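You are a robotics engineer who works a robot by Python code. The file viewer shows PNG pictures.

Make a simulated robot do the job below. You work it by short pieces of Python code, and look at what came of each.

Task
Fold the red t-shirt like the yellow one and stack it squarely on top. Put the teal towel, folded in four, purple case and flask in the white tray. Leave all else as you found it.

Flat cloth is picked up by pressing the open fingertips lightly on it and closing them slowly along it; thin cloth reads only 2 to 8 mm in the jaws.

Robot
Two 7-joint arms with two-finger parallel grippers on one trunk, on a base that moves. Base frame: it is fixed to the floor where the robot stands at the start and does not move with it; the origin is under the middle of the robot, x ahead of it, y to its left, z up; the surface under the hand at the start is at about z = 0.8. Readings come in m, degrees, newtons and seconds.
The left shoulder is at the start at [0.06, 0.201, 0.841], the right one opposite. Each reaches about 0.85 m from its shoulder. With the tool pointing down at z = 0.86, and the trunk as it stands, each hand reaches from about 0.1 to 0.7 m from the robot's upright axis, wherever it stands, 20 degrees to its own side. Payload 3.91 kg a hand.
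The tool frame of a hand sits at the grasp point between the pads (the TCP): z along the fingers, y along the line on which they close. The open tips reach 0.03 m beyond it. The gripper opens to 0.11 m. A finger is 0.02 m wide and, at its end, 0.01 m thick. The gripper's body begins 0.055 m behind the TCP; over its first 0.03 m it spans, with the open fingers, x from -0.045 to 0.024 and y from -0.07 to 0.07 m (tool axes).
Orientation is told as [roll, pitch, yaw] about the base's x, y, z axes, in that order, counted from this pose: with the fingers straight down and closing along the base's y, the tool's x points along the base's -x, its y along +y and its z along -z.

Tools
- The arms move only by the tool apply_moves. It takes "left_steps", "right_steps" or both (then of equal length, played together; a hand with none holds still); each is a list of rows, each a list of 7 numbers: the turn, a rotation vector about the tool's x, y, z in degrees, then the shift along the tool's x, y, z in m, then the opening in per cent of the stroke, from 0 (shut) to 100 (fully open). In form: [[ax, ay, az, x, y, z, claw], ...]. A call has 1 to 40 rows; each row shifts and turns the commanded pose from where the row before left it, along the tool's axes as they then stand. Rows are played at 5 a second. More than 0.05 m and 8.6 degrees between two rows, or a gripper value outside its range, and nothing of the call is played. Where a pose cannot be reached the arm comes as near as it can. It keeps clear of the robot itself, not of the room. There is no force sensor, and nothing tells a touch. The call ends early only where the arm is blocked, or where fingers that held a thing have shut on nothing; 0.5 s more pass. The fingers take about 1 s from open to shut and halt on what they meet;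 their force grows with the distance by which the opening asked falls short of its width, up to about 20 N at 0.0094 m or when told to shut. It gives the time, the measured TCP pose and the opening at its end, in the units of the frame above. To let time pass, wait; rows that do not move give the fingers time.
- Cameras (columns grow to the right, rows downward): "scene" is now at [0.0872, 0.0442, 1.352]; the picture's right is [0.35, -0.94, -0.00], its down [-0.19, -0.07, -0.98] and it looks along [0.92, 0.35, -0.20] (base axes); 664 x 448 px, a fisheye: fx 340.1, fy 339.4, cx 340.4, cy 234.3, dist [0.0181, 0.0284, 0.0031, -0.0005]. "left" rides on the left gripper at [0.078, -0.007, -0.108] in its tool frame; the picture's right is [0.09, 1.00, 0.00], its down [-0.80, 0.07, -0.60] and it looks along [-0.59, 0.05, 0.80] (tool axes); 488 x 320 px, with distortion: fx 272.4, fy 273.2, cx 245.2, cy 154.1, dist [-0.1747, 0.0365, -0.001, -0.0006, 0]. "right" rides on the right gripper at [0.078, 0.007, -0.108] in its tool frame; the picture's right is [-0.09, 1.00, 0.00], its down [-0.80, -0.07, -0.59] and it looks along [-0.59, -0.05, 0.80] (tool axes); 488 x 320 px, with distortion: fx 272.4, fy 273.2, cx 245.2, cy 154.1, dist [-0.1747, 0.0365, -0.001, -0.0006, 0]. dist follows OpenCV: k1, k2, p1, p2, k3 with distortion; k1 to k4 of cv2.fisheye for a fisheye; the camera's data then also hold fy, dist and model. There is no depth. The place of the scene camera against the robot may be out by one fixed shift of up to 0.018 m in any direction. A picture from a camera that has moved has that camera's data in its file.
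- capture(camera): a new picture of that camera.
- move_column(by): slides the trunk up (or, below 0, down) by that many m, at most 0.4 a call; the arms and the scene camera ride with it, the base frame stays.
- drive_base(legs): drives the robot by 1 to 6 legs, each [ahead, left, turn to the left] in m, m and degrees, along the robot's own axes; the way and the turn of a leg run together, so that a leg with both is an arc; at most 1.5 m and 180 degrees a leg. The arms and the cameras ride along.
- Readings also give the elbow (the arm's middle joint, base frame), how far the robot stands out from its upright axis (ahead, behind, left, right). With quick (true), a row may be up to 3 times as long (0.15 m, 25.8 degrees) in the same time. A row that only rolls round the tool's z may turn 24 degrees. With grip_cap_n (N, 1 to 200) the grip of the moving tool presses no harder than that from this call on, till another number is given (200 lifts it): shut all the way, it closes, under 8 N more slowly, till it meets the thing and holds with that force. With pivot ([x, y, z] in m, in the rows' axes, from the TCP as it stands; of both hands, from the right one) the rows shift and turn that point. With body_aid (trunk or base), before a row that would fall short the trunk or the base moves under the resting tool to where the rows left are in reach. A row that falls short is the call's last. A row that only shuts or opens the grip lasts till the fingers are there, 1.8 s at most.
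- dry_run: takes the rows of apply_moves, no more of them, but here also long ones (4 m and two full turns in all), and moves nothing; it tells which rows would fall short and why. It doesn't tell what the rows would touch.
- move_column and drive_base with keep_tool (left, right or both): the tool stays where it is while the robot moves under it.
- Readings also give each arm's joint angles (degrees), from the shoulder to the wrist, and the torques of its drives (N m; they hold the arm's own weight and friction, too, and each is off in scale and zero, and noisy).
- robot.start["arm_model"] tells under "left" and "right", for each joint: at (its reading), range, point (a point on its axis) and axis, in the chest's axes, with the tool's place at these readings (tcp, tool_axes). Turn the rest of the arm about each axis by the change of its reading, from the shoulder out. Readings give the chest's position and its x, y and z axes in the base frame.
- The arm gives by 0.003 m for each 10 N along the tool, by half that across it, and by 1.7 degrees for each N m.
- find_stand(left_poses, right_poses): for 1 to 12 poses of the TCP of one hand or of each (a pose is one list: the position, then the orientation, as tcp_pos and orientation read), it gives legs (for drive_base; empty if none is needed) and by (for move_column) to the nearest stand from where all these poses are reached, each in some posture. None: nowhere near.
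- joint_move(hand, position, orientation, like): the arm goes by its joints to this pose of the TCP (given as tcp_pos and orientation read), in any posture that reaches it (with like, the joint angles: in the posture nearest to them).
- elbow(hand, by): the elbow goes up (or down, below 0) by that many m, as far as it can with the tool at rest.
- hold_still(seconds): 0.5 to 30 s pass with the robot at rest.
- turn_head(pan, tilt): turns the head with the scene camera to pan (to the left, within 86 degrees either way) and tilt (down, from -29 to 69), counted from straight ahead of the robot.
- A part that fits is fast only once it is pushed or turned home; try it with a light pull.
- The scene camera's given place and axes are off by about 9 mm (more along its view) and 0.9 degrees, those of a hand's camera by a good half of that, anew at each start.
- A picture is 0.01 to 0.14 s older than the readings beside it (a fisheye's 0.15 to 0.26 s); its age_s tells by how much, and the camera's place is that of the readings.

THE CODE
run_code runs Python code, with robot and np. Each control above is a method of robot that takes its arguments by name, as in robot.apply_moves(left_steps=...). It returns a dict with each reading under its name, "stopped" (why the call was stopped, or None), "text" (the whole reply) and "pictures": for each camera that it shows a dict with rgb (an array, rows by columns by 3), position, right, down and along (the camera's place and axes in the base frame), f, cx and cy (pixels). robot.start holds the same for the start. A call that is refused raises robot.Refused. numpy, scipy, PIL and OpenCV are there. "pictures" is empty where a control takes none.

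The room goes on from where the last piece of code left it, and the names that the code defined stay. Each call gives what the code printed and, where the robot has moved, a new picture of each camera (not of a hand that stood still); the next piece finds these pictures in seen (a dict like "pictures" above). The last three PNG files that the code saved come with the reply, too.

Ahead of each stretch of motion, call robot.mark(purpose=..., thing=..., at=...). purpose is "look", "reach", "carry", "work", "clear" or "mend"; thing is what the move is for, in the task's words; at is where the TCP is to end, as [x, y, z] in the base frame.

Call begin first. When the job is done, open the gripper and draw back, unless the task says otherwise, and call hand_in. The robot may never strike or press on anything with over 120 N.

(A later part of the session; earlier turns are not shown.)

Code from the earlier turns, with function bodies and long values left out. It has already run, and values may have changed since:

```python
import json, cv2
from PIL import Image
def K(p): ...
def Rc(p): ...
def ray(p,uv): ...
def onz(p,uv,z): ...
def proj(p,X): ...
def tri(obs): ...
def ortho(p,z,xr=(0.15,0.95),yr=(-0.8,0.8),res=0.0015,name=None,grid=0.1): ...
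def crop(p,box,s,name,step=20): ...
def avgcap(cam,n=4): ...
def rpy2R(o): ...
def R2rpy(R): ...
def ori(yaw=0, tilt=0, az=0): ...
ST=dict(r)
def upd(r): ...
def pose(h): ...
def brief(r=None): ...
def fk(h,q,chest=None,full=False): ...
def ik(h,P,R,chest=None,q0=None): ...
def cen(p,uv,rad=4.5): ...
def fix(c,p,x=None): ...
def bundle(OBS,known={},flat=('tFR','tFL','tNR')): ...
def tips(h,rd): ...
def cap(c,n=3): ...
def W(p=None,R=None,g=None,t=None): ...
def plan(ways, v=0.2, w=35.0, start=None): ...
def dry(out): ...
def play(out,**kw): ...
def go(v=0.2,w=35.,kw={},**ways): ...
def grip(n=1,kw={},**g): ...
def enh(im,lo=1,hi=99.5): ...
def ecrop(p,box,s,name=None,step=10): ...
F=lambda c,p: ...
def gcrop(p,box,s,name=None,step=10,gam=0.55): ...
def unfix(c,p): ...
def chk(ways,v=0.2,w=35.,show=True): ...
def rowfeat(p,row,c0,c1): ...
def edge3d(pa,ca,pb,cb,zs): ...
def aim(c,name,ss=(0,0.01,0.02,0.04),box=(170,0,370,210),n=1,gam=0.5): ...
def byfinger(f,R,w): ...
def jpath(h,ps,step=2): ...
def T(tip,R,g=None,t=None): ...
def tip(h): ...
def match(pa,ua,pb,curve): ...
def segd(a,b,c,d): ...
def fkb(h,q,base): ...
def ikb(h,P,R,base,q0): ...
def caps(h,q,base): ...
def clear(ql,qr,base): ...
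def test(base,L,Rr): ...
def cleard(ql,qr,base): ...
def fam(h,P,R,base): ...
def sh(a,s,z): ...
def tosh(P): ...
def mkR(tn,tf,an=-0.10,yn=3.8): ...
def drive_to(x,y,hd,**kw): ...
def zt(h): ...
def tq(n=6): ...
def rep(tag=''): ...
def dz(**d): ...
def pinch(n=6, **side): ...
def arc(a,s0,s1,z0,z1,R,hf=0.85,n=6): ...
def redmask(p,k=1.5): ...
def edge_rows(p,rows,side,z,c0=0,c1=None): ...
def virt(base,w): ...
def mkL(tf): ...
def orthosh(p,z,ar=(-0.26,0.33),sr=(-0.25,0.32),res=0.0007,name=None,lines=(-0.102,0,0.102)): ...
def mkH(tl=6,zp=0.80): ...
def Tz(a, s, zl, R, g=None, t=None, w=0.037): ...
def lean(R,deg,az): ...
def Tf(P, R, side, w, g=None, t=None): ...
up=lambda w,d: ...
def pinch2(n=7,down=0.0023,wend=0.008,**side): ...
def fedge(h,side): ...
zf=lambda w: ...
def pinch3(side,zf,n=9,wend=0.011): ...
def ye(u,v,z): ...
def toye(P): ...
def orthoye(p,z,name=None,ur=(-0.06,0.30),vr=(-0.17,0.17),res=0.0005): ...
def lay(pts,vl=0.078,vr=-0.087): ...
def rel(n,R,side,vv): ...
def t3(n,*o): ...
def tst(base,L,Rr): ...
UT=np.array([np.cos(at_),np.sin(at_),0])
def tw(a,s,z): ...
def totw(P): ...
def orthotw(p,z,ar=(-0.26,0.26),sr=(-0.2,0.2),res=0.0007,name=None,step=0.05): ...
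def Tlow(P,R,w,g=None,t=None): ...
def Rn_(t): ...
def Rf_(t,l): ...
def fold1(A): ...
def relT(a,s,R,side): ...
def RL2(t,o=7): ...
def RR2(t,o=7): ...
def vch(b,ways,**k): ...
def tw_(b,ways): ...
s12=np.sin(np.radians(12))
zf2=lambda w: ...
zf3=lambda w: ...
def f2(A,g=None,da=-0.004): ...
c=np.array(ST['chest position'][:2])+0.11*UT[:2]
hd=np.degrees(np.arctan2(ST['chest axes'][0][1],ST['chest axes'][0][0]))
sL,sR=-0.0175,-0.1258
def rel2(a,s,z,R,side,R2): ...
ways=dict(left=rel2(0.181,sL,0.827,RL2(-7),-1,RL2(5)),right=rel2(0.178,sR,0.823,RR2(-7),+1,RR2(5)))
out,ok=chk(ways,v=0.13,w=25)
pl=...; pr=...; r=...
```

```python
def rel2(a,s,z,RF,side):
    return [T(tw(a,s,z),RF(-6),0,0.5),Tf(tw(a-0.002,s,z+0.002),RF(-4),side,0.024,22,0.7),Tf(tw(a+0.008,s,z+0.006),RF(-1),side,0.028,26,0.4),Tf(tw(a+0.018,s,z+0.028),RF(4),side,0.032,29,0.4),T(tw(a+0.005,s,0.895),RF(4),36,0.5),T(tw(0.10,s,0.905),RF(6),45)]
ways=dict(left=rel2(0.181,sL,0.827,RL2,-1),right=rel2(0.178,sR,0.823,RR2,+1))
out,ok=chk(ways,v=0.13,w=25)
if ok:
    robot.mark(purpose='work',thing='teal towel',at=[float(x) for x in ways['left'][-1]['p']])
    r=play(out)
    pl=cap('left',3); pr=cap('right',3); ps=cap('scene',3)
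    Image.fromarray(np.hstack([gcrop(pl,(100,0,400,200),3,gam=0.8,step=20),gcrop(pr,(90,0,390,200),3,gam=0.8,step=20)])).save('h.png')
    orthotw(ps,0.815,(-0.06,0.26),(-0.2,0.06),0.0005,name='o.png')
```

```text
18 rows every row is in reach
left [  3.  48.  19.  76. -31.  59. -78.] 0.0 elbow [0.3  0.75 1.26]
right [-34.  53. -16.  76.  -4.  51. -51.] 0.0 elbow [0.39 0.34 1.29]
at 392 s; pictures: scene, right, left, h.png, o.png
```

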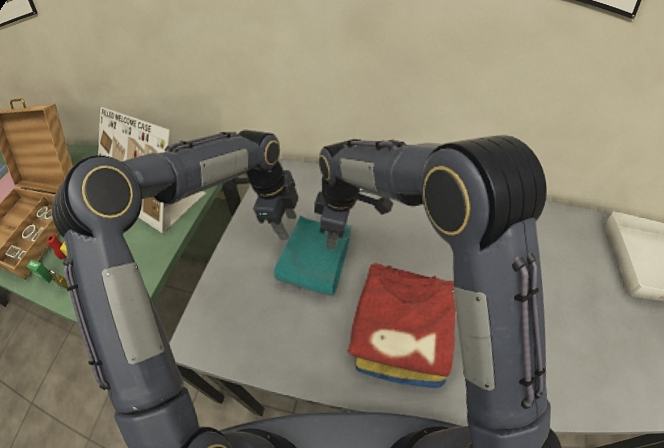

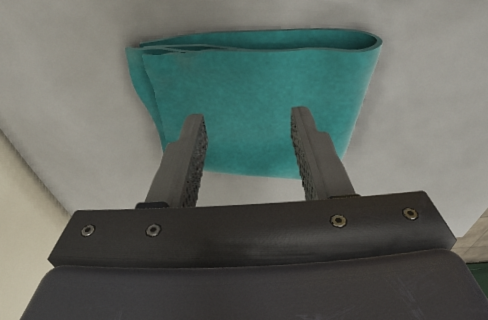

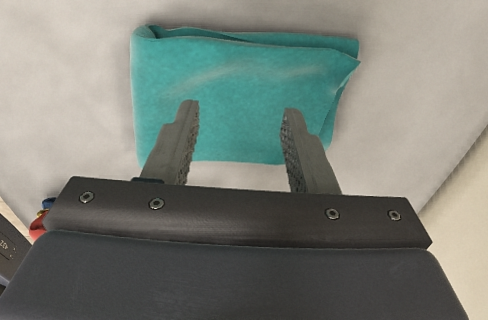

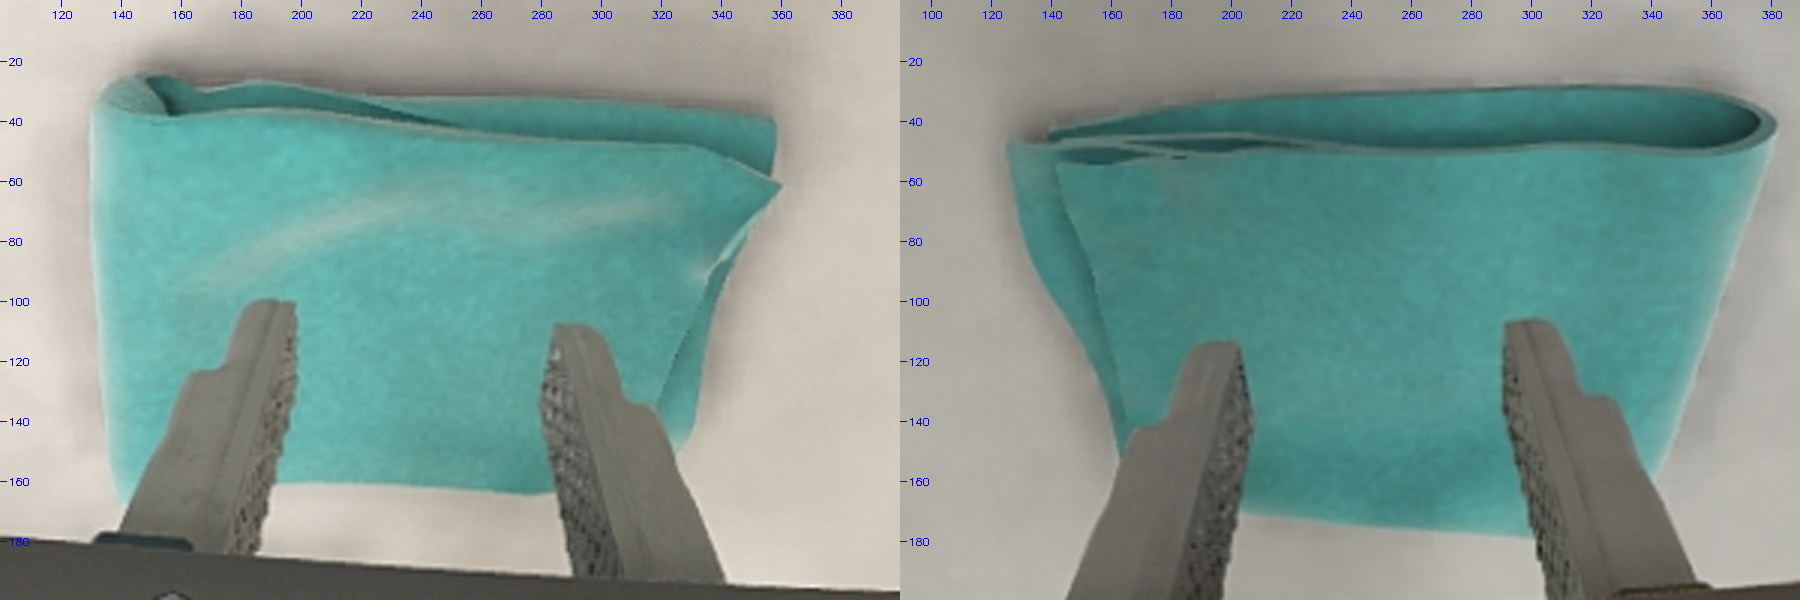

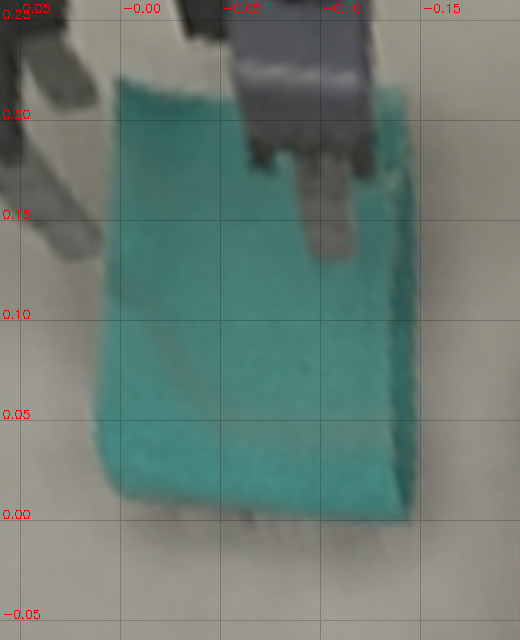

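```python
for z in (0.812,0.82,0.83): print(z,[totw(onz(pl,uv,z)).round(3)[0].tolist() for uv in ((130,45),(131,90),(135,150))],[totw(onz(pr,uv,z)).round(3)[0].tolist() for uv in ((381.5,42),(365,95),(345,150),(340,51),(330,28))])
B4=(0.14,-0.41,2.7)
def RL3(t,o=8): return lean(ori(-87.3,o,-87.3),t,2.7)
def RR3(t,o=8): return lean(ori(92.7,o,92.7),t,2.7)
def f3(A,yc=-0.41,g=None): return dict(left=[T([x,yc+0.051+(x-0.8)*0.047,z],RL3(t),g) for x,z,t in A],right=[T([x+0.005,yc-0.051+(x-0.8)*0.047,z],RR3(t),g) for x,z,t in A])
wc=f3([(0.60,1.04,5),(0.67,1.02,8),(0.76,0.99,12),(0.84,0.93,17),(0.88,0.88,20),(0.91,0.83,22),(0.925,0.86,25)])
vch(B4,wc,v=0.3,w=60); tw_(B4+(1.05,),wc)
```

```text
0.812 [[0.014, -0.01], [0.008, -0.054], [-0.001, -0.131]] [[-0.005, -0.14], [0.0, -0.089], [0.008, -0.02], [0.029, -0.131], [0.039, -0.15]]
0.82 [[0.016, -0.007], [0.011, -0.05], [0.002, -0.123]] [[-0.002, -0.143], [0.003, -0.094], [0.011, -0.027], [0.031, -0.134], [0.04, -0.153]]
0.83 [[0.019, -0.003], [0.014, -0.044], [0.006, -0.114]] [[0.002, -0.146], [0.007, -0.1], [0.014, -0.037], [0.033, -0.138], [0.042, -0.156]]
21 rows every row is in reach
left [-12.  88.  15.  11. -34.  61. -76.] 0.0 elbow [0.42 0.63 1.09]
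right [-10.  80. -11.  24.  -4.  54. -84.] 0.0 elbow [0.5  0.33 1.13]
  cl 0.036 0.0 0.0 [-14.  30.  21.  88. -25.  68. -47.] [-34.  24. -16.  92.  -7.  64. -68.]
  cl 0.034 0.0 0.0 [-13.  39.  19.  78. -29.  67. -52.] [-29.  33. -15.  82.  -6.  62. -73.]
  cl 0.044 0.0 0.0 [-12.  51.  17.  61. -32.  66. -58.] [-22.  46. -14.  65.  -5.  61. -77.]
  cl 0.044 0.0 0.0 [-11.  65.  16.  44. -34.  62. -64.] [-16.  60. -13.  50.  -4.  56. -81.]
  cl 0.04 0.0 0.0 [-10.  75.  15.  33. -35.  59. -68.] [-13.  70. -12.  40.  -4.  53. -82.]
  cl 0.033 0.0 0.0 [-10.  87.  16.  17. -35.  59. -73.] [-10.  80. -11.  27.  -4.  53. -84.]
  cl 0.029 0.0 0.0 [-12.  88.  16.  11. -35.  61. -75.] [-10.  80. -11.  24.  -4.  54. -84.]
at 392 s; pictures: scene
```

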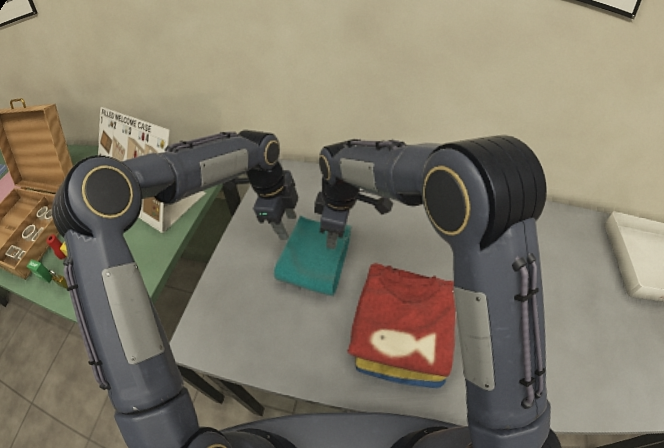

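```python
B4=(0.152,-0.325,-3)
wc=f3([(0.60,1.04,5),(0.67,1.02,8),(0.76,0.99,12),(0.84,0.93,17),(0.88,0.88,20),(0.905,0.83,22),(0.92,0.86,26)],yc=-0.405)
vch(B4,wc,v=0.3,w=60)
zf4=lambda w:max(0.8115,0.8008+(w+0.007)*s12)
wl=Tf(tw(0.055,-0.016,zf4(0.0495)),RL2(12,8),+1,0.0495,45,0.7); wr=Tf(tw(0.0425,-0.119,zf4(0.0495)),RR2(12,8),-1,0.0495,45,0.7)
ways=dict(left=[up(wl,0.055),up(wl,0.03),wl],right=[up(wr,0.055),up(wr,0.03),wr])
out,ok=chk(ways,v=0.11,w=20)
if ok:
    robot.mark(purpose='reach',thing='teal towel',at=[float(x) for x in wl['p']])
    r=play(out); rep('down'); print(totw(fedge('left',-1)),totw(fedge('right',1)),fedge('left',1),fedge('right',-1))
    pl=cap('left',2); pr=cap('right',2)
    Image.fromarray(np.hstack([gcrop(pl,(160,50,340,200),4,gam=0.8),gcrop(pr,(160,60,340,210),4,gam=0.8)])).save('h.png')
```

```text
24 rows every row is in reach
left [-12.  79.  11.  31. -38.  51. -60.] 0.0 elbow [0.41 0.64 1.14]
right [-10.  76. -10.  31.  -2.  49. -92.] 0.0 elbow [0.49 0.32 1.15]
11 rows every row is in reach
left [  7.  46.  11. 101. -38.  29. -73.] 0.0 elbow [0.29 0.77 1.26]
right [-45.  58. -21.  98.  -6.  22. -41.] 0.0 elbow [0.35 0.39 1.29]
down l z=0.8023 tq=[-3.89, -12.78, 2.83, -2.38, 0.08, 0.03] r z=0.8025 tq=[-3.36, -12.92, 0.27, -2.96, -0.04, 0.07]
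[[ 0.0068 -0.0164]] [[-0.0059 -0.1191]] [0.5624 0.6587 0.8142] [0.5522 0.5556 0.8143]
at 395 s; pictures: scene, right, left, h.png
```

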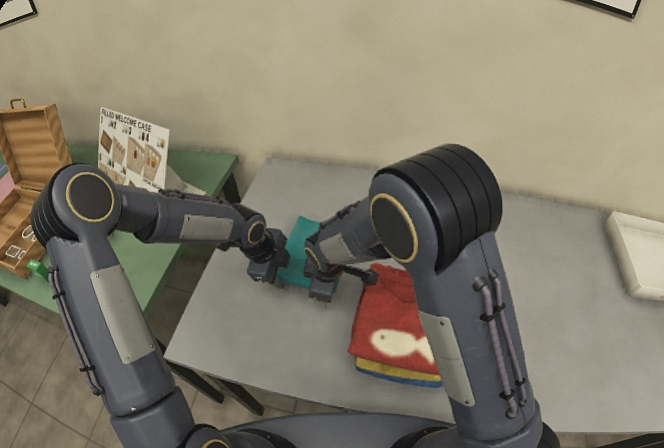

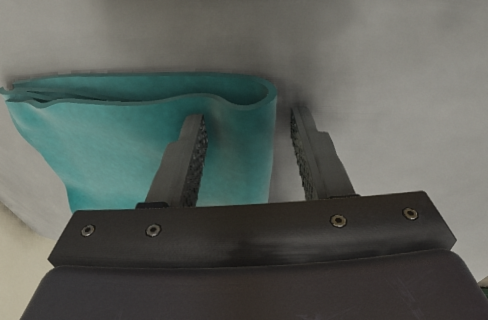

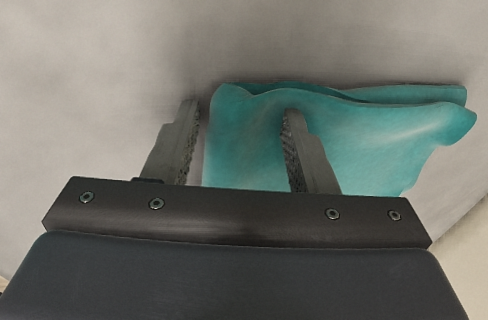

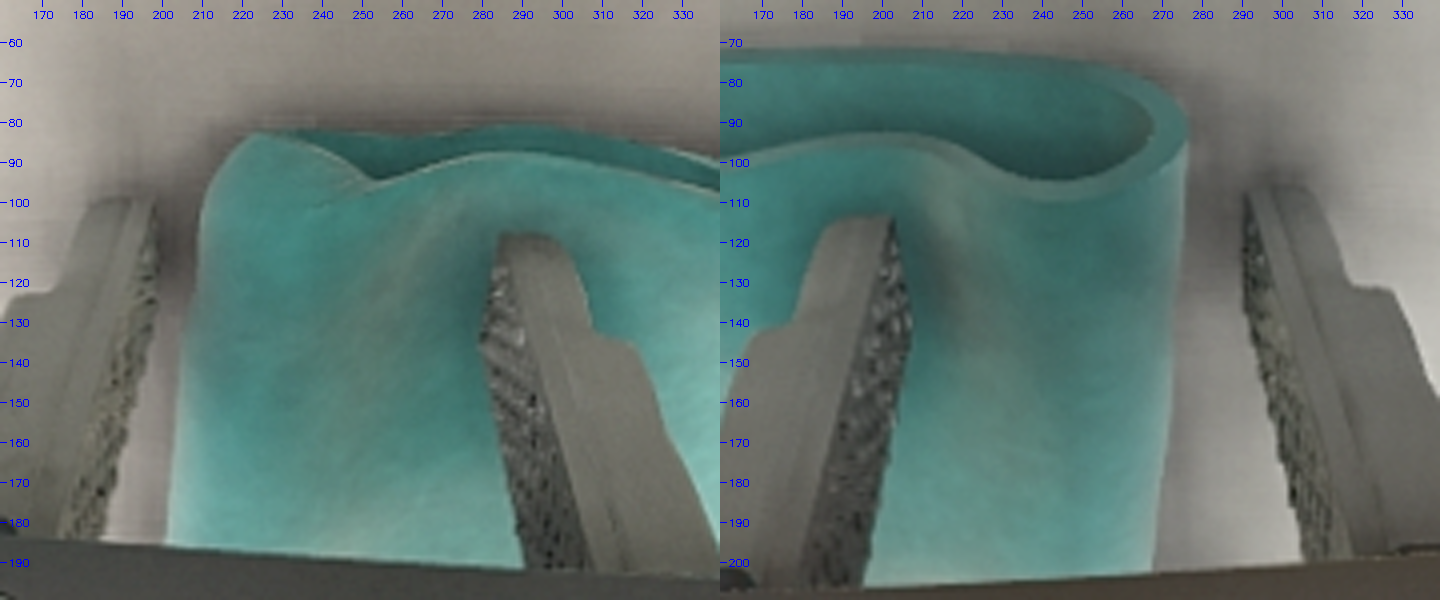

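```python
zf5=lambda w:max(0.8100,zf4(0.0495)-(0.0495-w)*0.3)
r=pinch3(dict(left=+1,right=-1),zf5,n=8,wend=0.014); rep(); print(ST['left_grip_width'],ST['right_grip_width'],totw(tip('left')),totw(tip('right')))
pl0=cap('left',1); pr0=cap('right',1)
def f4(A): return dict(left=[T(tw(a+0.005,-0.0163,z),RL2(t,8)) for a,z,t in A],right=[T(tw(a-0.005,-0.119,z),RR2(t,8)) for a,z,t in A])
if min(ST['left_grip_width'],ST['right_grip_width'])>0.004:
    robot.mark(purpose='carry',thing='teal towel',at=[0.89,-0.35,0.86])
    r=go(v=0.10,w=20,**f4([(0.046,0.845,10),(0.06,0.90,6)])); print(ST['left_grip_width'],ST['right_grip_width'])
pl=cap('left',1); pr=cap('right',1)
Image.fromarray(np.vstack([np.hstack([gcrop(a,(160,30,400,180),3,gam=0.8,step=20),gcrop(b,(100,30,340,180),3,gam=0.8,step=20)]) for a,b in ((pl0,pr0),(pl,pr))])).save('h.png')
```

```text
l z=0.8085 tq=[-2.52, -11.8, 0.91, -3.25, -0.48, -0.04] r z=0.8099 tq=[-1.84, -10.29, -1.35, -1.3, -0.3, 0.64]
0.0151 0.0096 [[ 0.0484 -0.0179]] [[ 0.0359 -0.1163]]
0.0122 0.0094
at 399 s; pictures: scene, right, left, h.png
```

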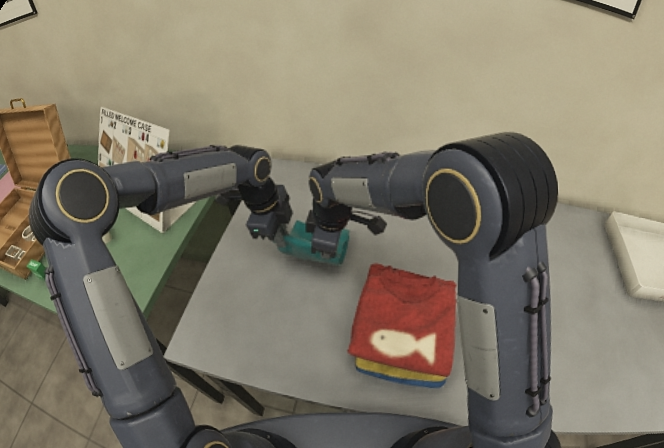

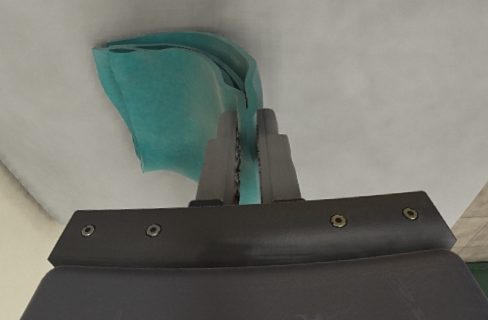

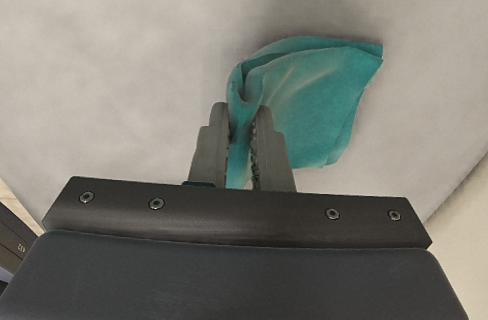

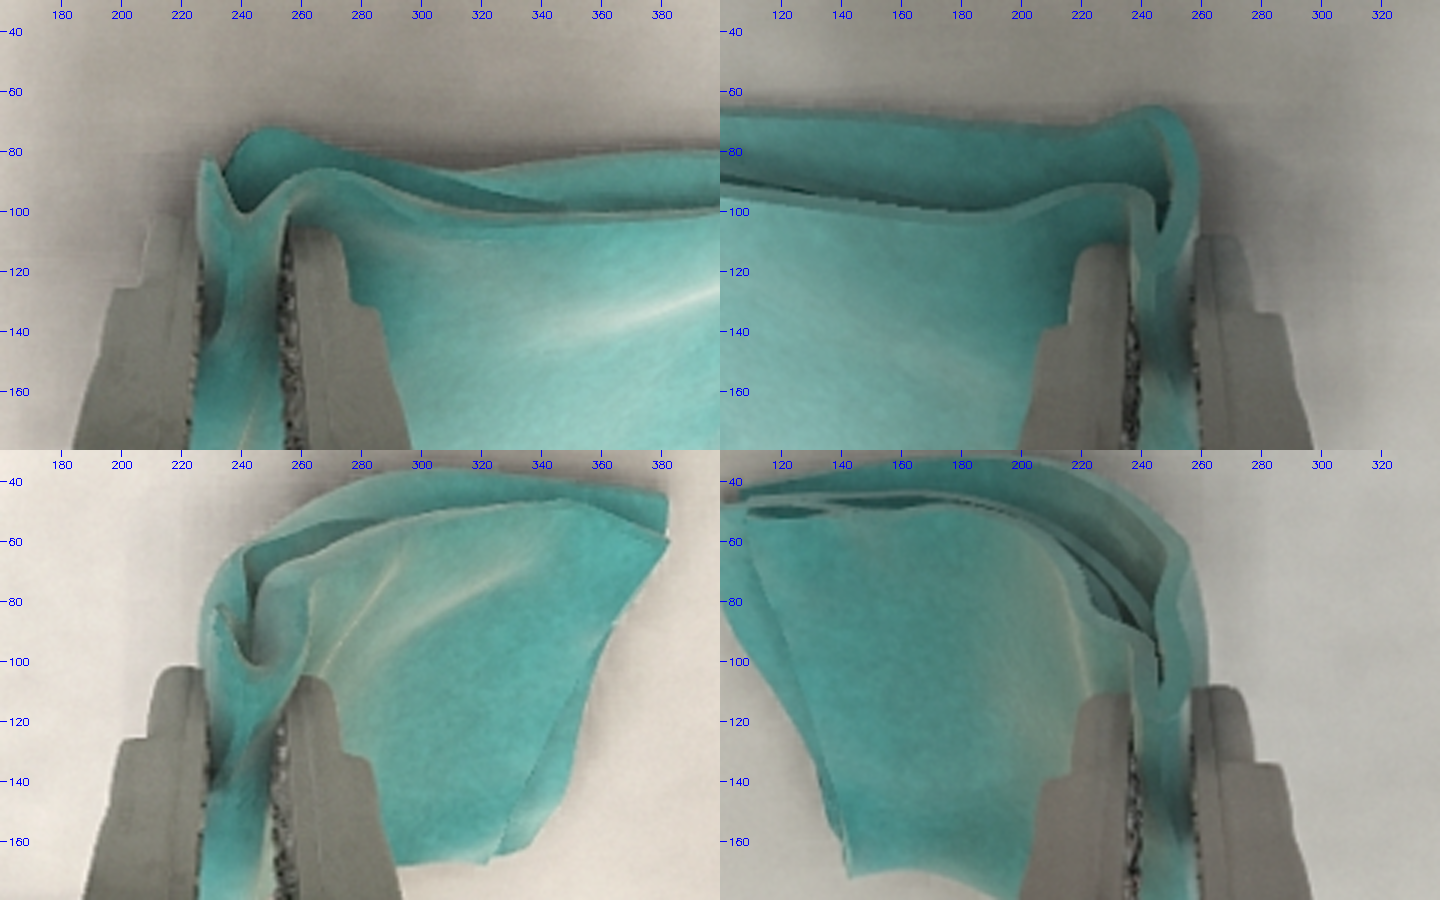

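```python
ways=f4([(0.095,0.97,4),(0.11,1.04,3)])
tgt=f3([(0.615,1.10,4)],yc=-0.405)
for h in ways: ways[h].append(virt(B4,tgt[h][0])); ways[h][-1]['t']=1.6
print(np.linalg.norm(tip('left')-tip('right')),[np.linalg.norm(a['p']+.03*a['R'][:,2]-b['p']-.03*b['R'][:,2]).round(4) for a,b in zip(ways['left'],ways['right'])],ways['left'][-1]['p'],ways['right'][-1]['p'])
ways2=f4([(0.095,0.97,4),(0.11,1.04,3),(0.10,1.085,3)])
for h in ways2: ways2[h].append(ways[h][-1]); ways2[h][-1]['t']=1.3
out,ok=chk(ways2,v=0.12,w=20)
if ok:
    r=play(out); print(ST['left_grip_width'],ST['right_grip_width'])
    pl=cap('left',1); pr=cap('right',1); ps=cap('scene',2)
    Image.fromarray(np.hstack([gcrop(pl,(160,0,340,180),4,gam=0.8,step=20),gcrop(pr,(160,0,340,180),4,gam=0.8,step=20)])).save('h.png')
```

```text
0.10363771445174967 [np.float64(0.1032), np.float64(0.1032), np.float64(0.1021)] [0.527  0.5019 1.1296] [0.566  0.3986 1.1296]
18 rows every row is in reach
left [-20.  32.  23.  76. -25.  79. -39.] 0.0 elbow [0.24 0.68 1.34]
right [-30.  22. -14.  81.  -7.  78. -78.] 0.0 elbow [0.31 0.19 1.37]
0.012 0.0094
at 405 s; pictures: scene, right, left, h.png
```

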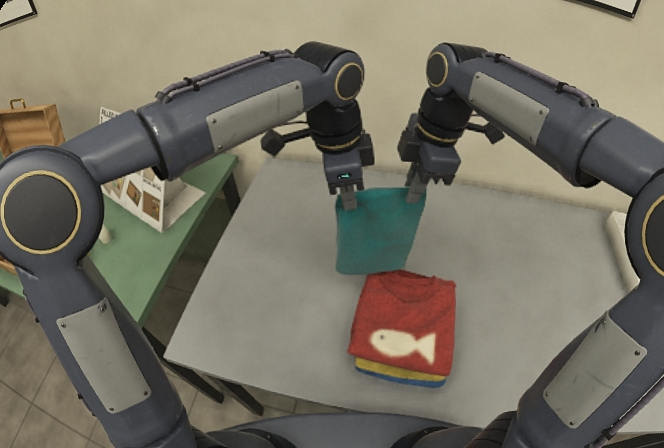

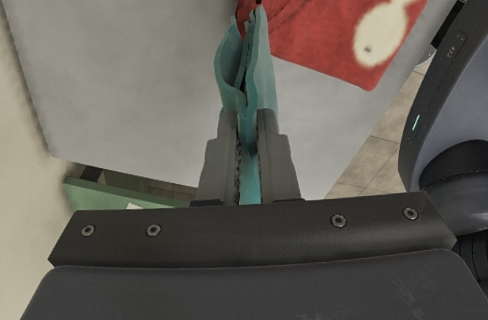

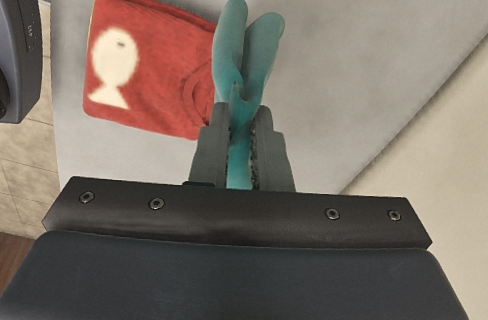

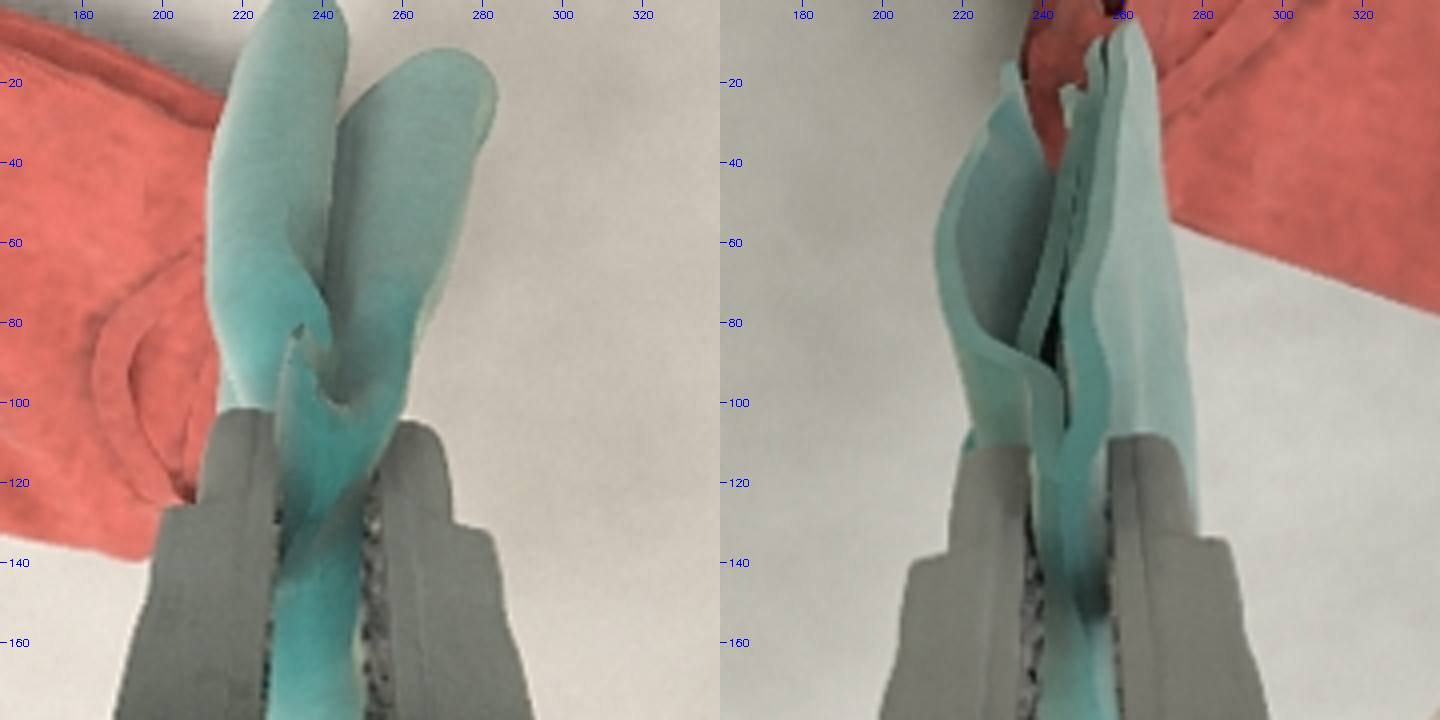

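```python
r=drive_to(0.139,-0.322,-3); brief(r)
pl=cap('left',2); pr=cap('right',2); ps=cap('scene',4)
ortho(ps,0.856,xr=(0.55,1.05),yr=(-0.75,-0.2),res=0.0007,name='o.png',grid=0.05)
Image.fromarray(cv2.resize(np.hstack([pl['rgb'],pr['rgb']]),None,fx=1.5,fy=1.5,interpolation=cv2.INTER_CUBIC)).save('h.png')
```

```text
left [0.6065, -0.349, 1.129] [4.2, -8.0, -86.9] w 0.012 q [-21.3, 31.6, 21.4, 76.7, -24.2, 79.1, -39.4]
right [0.615, -0.4597, 1.1293] [-3.6, -8.1, 94.2] w 0.0094 q [-29.3, 22.0, -13.3, 80.8, -7.1, 78.5, -78.1]
t 409.0 base [0.142, -0.3235, -2.0] chest [0.1454, -0.3236, 1.0509]
at 411 s; pictures: scene, right, left, o.png, h.png
```

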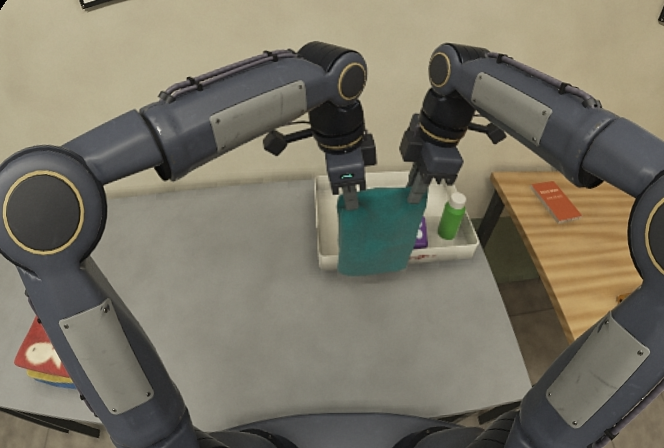

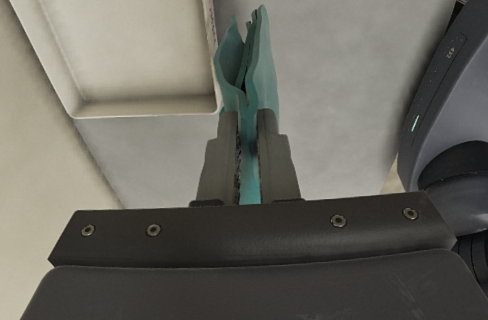

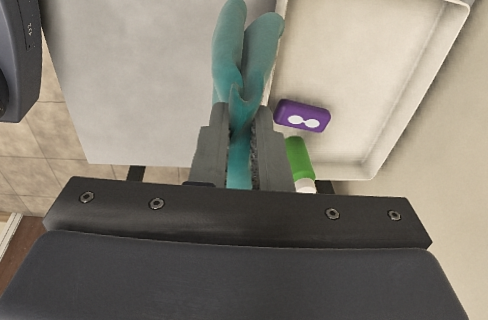

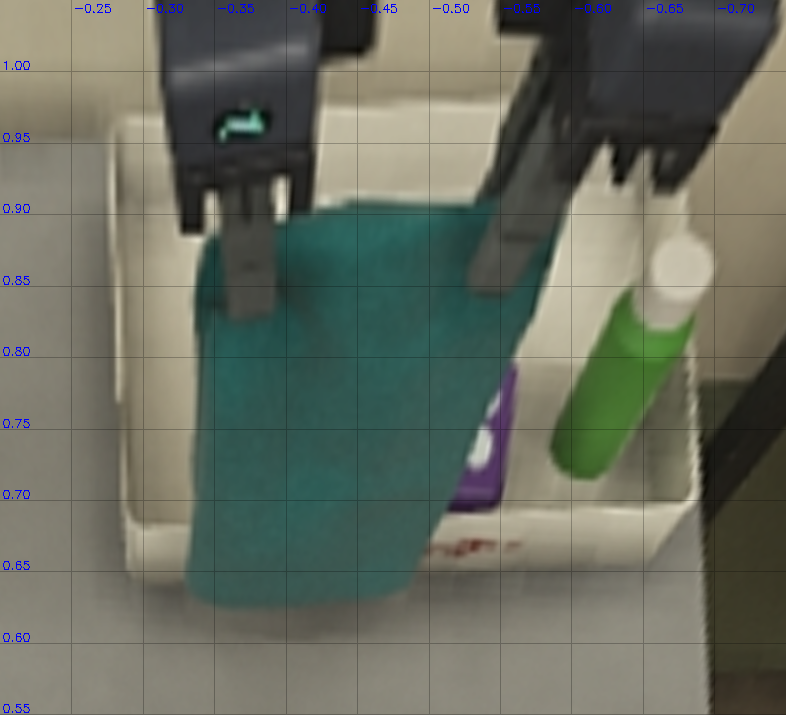

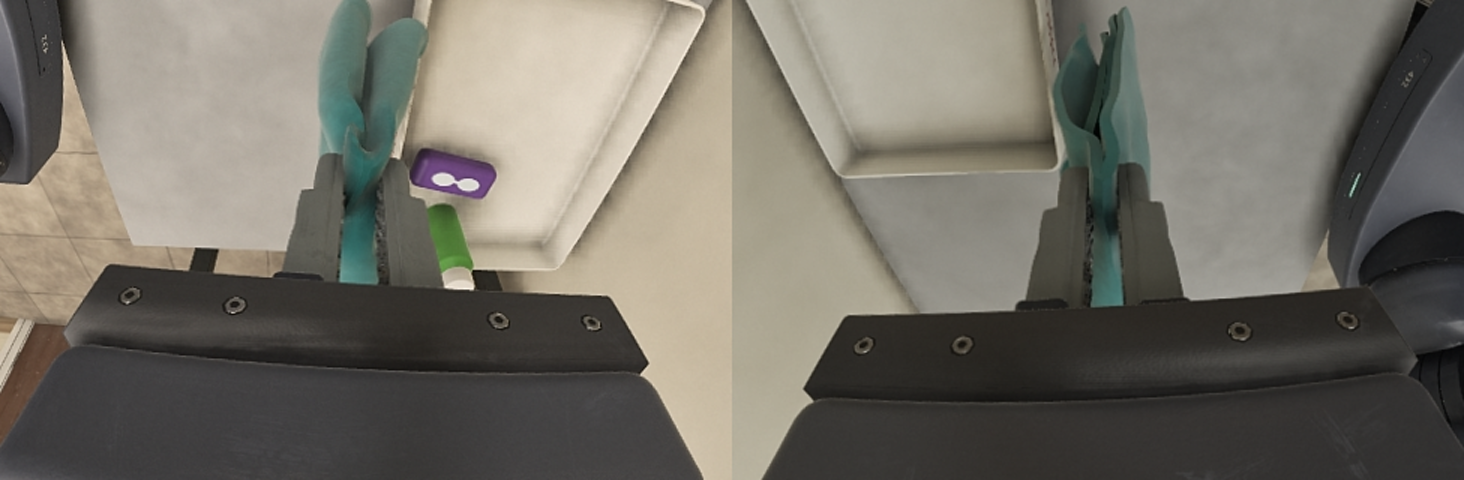

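```python
a=ortho(pl,0.805,xr=(0.62,1.02),yr=(-0.72,-0.25),res=0.0007,grid=0.05); b=ortho(pr,0.805,xr=(0.62,1.02),yr=(-0.72,-0.25),res=0.0007,grid=0.05)
Image.fromarray(np.hstack([a,b])).save('o.png')
print('rim far-left',tri([(pl,(470,7)),(pr,(73,118)),(ps,(315,176))]))
print('bottom R',tri([(pr,(262,4)),(ps,(407,267))]),'bottom L',tri([(pl,(232,0)),(ps,(338,272))]))
print(tip('left'),tip('right'))
for uv in ((282,99),(330,112),(274,122),(322,132)): print('case',onz(pl,uv,0.828).round(3))
print('flask top',tri([(pl,(306,188)),(ps,(458.5,198))]))
```

```text
rim far-left (array([ 0.9525, -0.2787,  0.8668]), [0.0019772778726965825, 0.002491931184615901, 0.0008630472092064923])
bottom R (array([ 0.607 , -0.4738,  0.9072]), [0.002440214233892912, 0.0024402142338930065]) bottom L (array([ 0.6082, -0.3329,  0.8974]), [0.002518520456000943, 0.002518520456000918])
[ 0.6089 -0.353   1.0994] [ 0.6166 -0.4554  1.0997]
case [[ 0.723 -0.505  0.828]]
case [[ 0.822 -0.521  0.828]]
case [[ 0.72  -0.557  0.828]]
case [[ 0.824 -0.571  0.828]]
flask top (array([ 0.7912, -0.639 ,  0.9209]), [0.002561270471541206, 0.002561270471541118])
at 411 s; pictures: o.png
```

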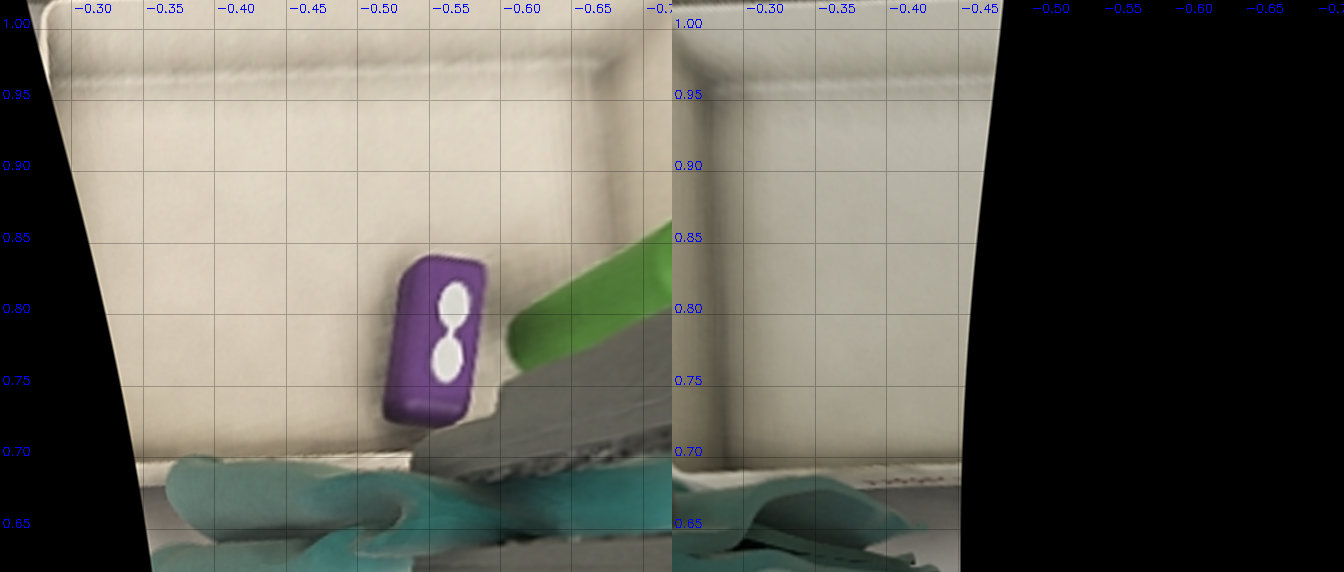

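```python
def f3(A,yc=-0.402,g=None): return dict(left=[T([x-0.003,yc+0.0513+(x-0.8)*0.047,z],RL3(t),g) for x,z,t in A],right=[T([x+0.003,yc-0.0513+(x-0.8)*0.047,z],RR3(t),g) for x,z,t in A])
A=[(0.625,1.045,5),(0.66,1.015,7),(0.72,1.0,10),(0.77,0.975,13),(0.82,0.935,17),(0.86,0.897,20),(0.895,0.868,23)]
out,ok=chk(f3(A+[(0.913,0.832,25)]),v=0.11,w=20)
out,ok2=chk(f3(A),v=0.11,w=20,show=False)
if ok and ok2:
    r=play(out); print(ST['left_grip_width'],ST['right_grip_width'])
    pl=cap('left',2); pr=cap('right',2); ps=cap('scene',4)
    gcrop(ps,(300,150,490,290),6,'s.png',step=20,gam=0.9)
```

```text
22 rows every row is in reach
left [-12.  82.  13.  29. -39.  51. -60.] 0.0 elbow [ 0.54 -0.19  1.12]
right [ -8.  77. -10.  33.  -3.  47. -92.] 0.0 elbow [ 0.52 -0.52  1.14]
20 rows every row is in reach
0.012 0.0091
at 416 s; pictures: scene, right, left, s.png
```

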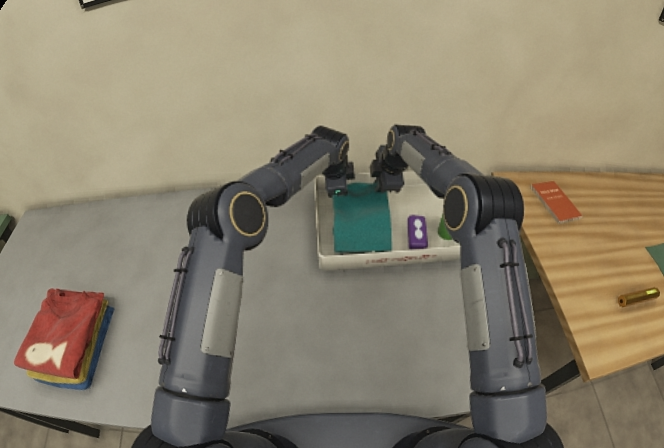

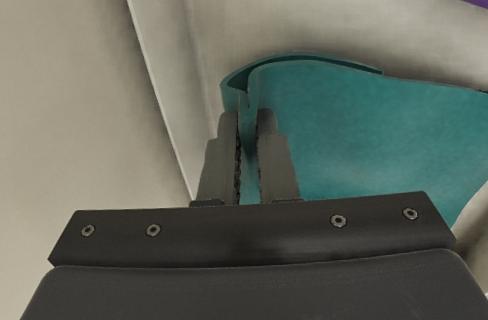

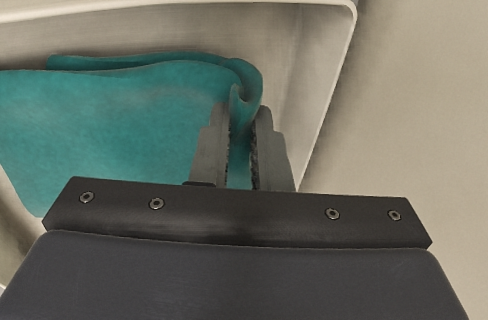

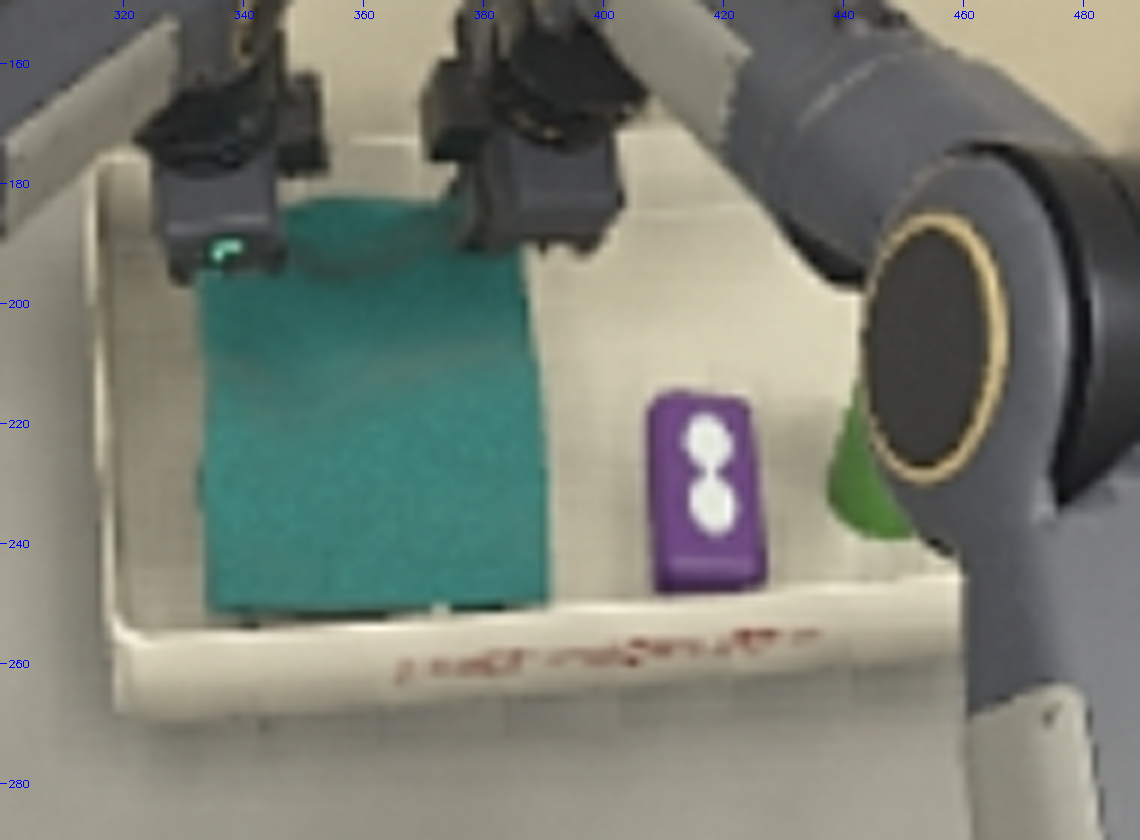

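```python
pl=cap('left',4); pr=cap('right',4)
Image.fromarray(np.vstack([gcrop(pl,(0,20,300,230),4,gam=0.7,step=20)[:560],gcrop(pr,(188,20,488,230),4,gam=0.7,step=20)[:560]])).save('h.png')
for z in (0.81,0.82,0.83,0.84): print(z,onz(pl,(48,57),z).round(3),onz(pr,(383,72),z).round(3),onz(ps,(334.5,251),z).round(3),onz(ps,(391,250),z).round(3),onz(pl,(33,215),z).round(3))
print(tri([(pl,(33,214)),(ps,(391,250))]),tip('left'),tip('right'))
```

```text
0.81 [[ 0.786 -0.323  0.81 ]] [[ 0.827 -0.467  0.81 ]] [[ 0.729 -0.326  0.81 ]] [[ 0.725 -0.469  0.81 ]] [[ 0.723 -0.468  0.81 ]]
0.82 [[ 0.788 -0.318  0.82 ]] [[ 0.828 -0.471  0.82 ]] [[ 0.721 -0.326  0.82 ]] [[ 0.717 -0.467  0.82 ]] [[ 0.729 -0.455  0.82 ]]
0.83 [[ 0.791 -0.314  0.83 ]] [[ 0.829 -0.476  0.83 ]] [[ 0.714 -0.326  0.83 ]] [[ 0.71  -0.464  0.83 ]] [[ 0.735 -0.443  0.83 ]]
0.84 [[ 0.794 -0.31   0.84 ]] [[ 0.831 -0.481  0.84 ]] [[ 0.706 -0.326  0.84 ]] [[ 0.703 -0.462  0.84 ]] [[ 0.741 -0.431  0.84 ]]
(array([ 0.7239, -0.4679,  0.8099]), [0.001207335962472244, 0.0012073359624720065]) [ 0.8919 -0.346   0.8676] [ 0.8981 -0.4484  0.8676]
at 416 s; pictures: h.png
```

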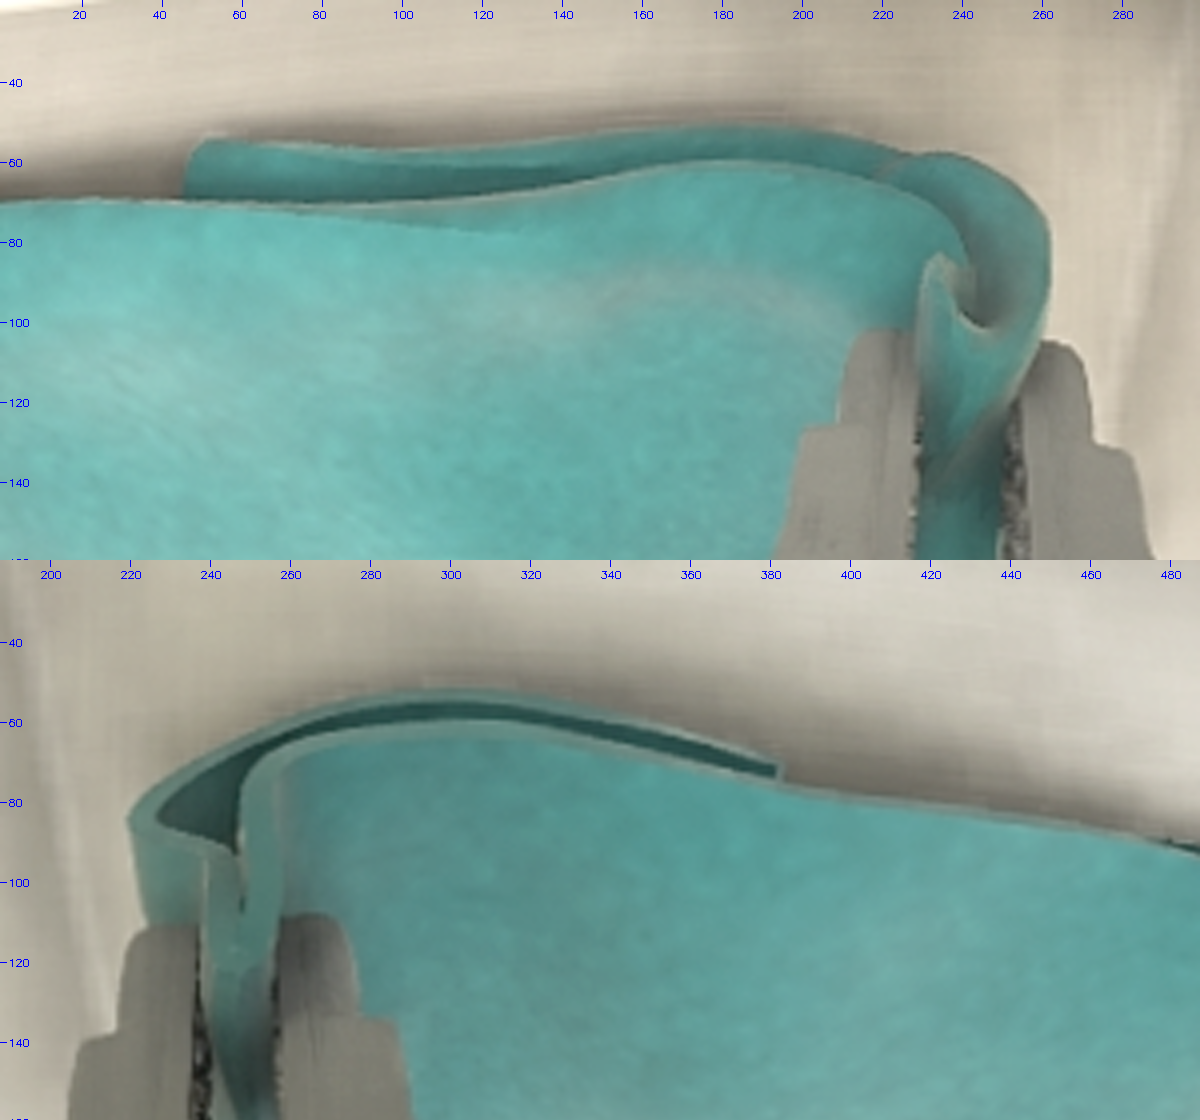

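```python
A1=[(0.897,0.93,25),(0.897,0.99,27),(0.895,1.025,28)]
A2=[(0.885,1.0,26),(0.84,0.972,21),(0.792,0.922,15),(0.763,0.868,11),(0.752,0.83,10)]
out,ok=chk(f3(A1+A2),v=0.11,w=20)
out,ok2=chk(f3(A1),v=0.11,w=20)
if ok and ok2:
    robot.mark(purpose='mend',thing='teal towel',at=[0.745,-0.353,0.86])
    r=play(out); print(ST['left_grip_width'],ST['right_grip_width'])
    pl=cap('left',2); pr=cap('right',2); ps=cap('scene',4)
    gcrop(ps,(300,110,490,290),6,'s.png',step=20,gam=0.9)
    Image.fromarray(np.hstack([gcrop(pl,(100,0,340,200),3,gam=0.8,step=20),gcrop(pr,(160,0,400,200),3,gam=0.8,step=20)])).save('h.png')
```

```text
21 rows every row is in reach
left [-13.  63.  11.  70. -36.  47. -46.] 0.0 elbow [ 0.51 -0.15  1.22]
right [-13.  56. -12.  74.  -4.  42. -87.] 0.0 elbow [ 0.47 -0.54  1.25]
10 rows every row is in reach
left [-18.  66.  14.  31. -38.  65. -61.] 0.0 elbow [ 0.51 -0.18  1.21]
right [-15.  59. -10.  35.  -4.  61. -89.] 0.0 elbow [ 0.48 -0.53  1.24]
0.0117 0.0091
at 421 s; pictures: scene, right, left, s.png, h.png
```

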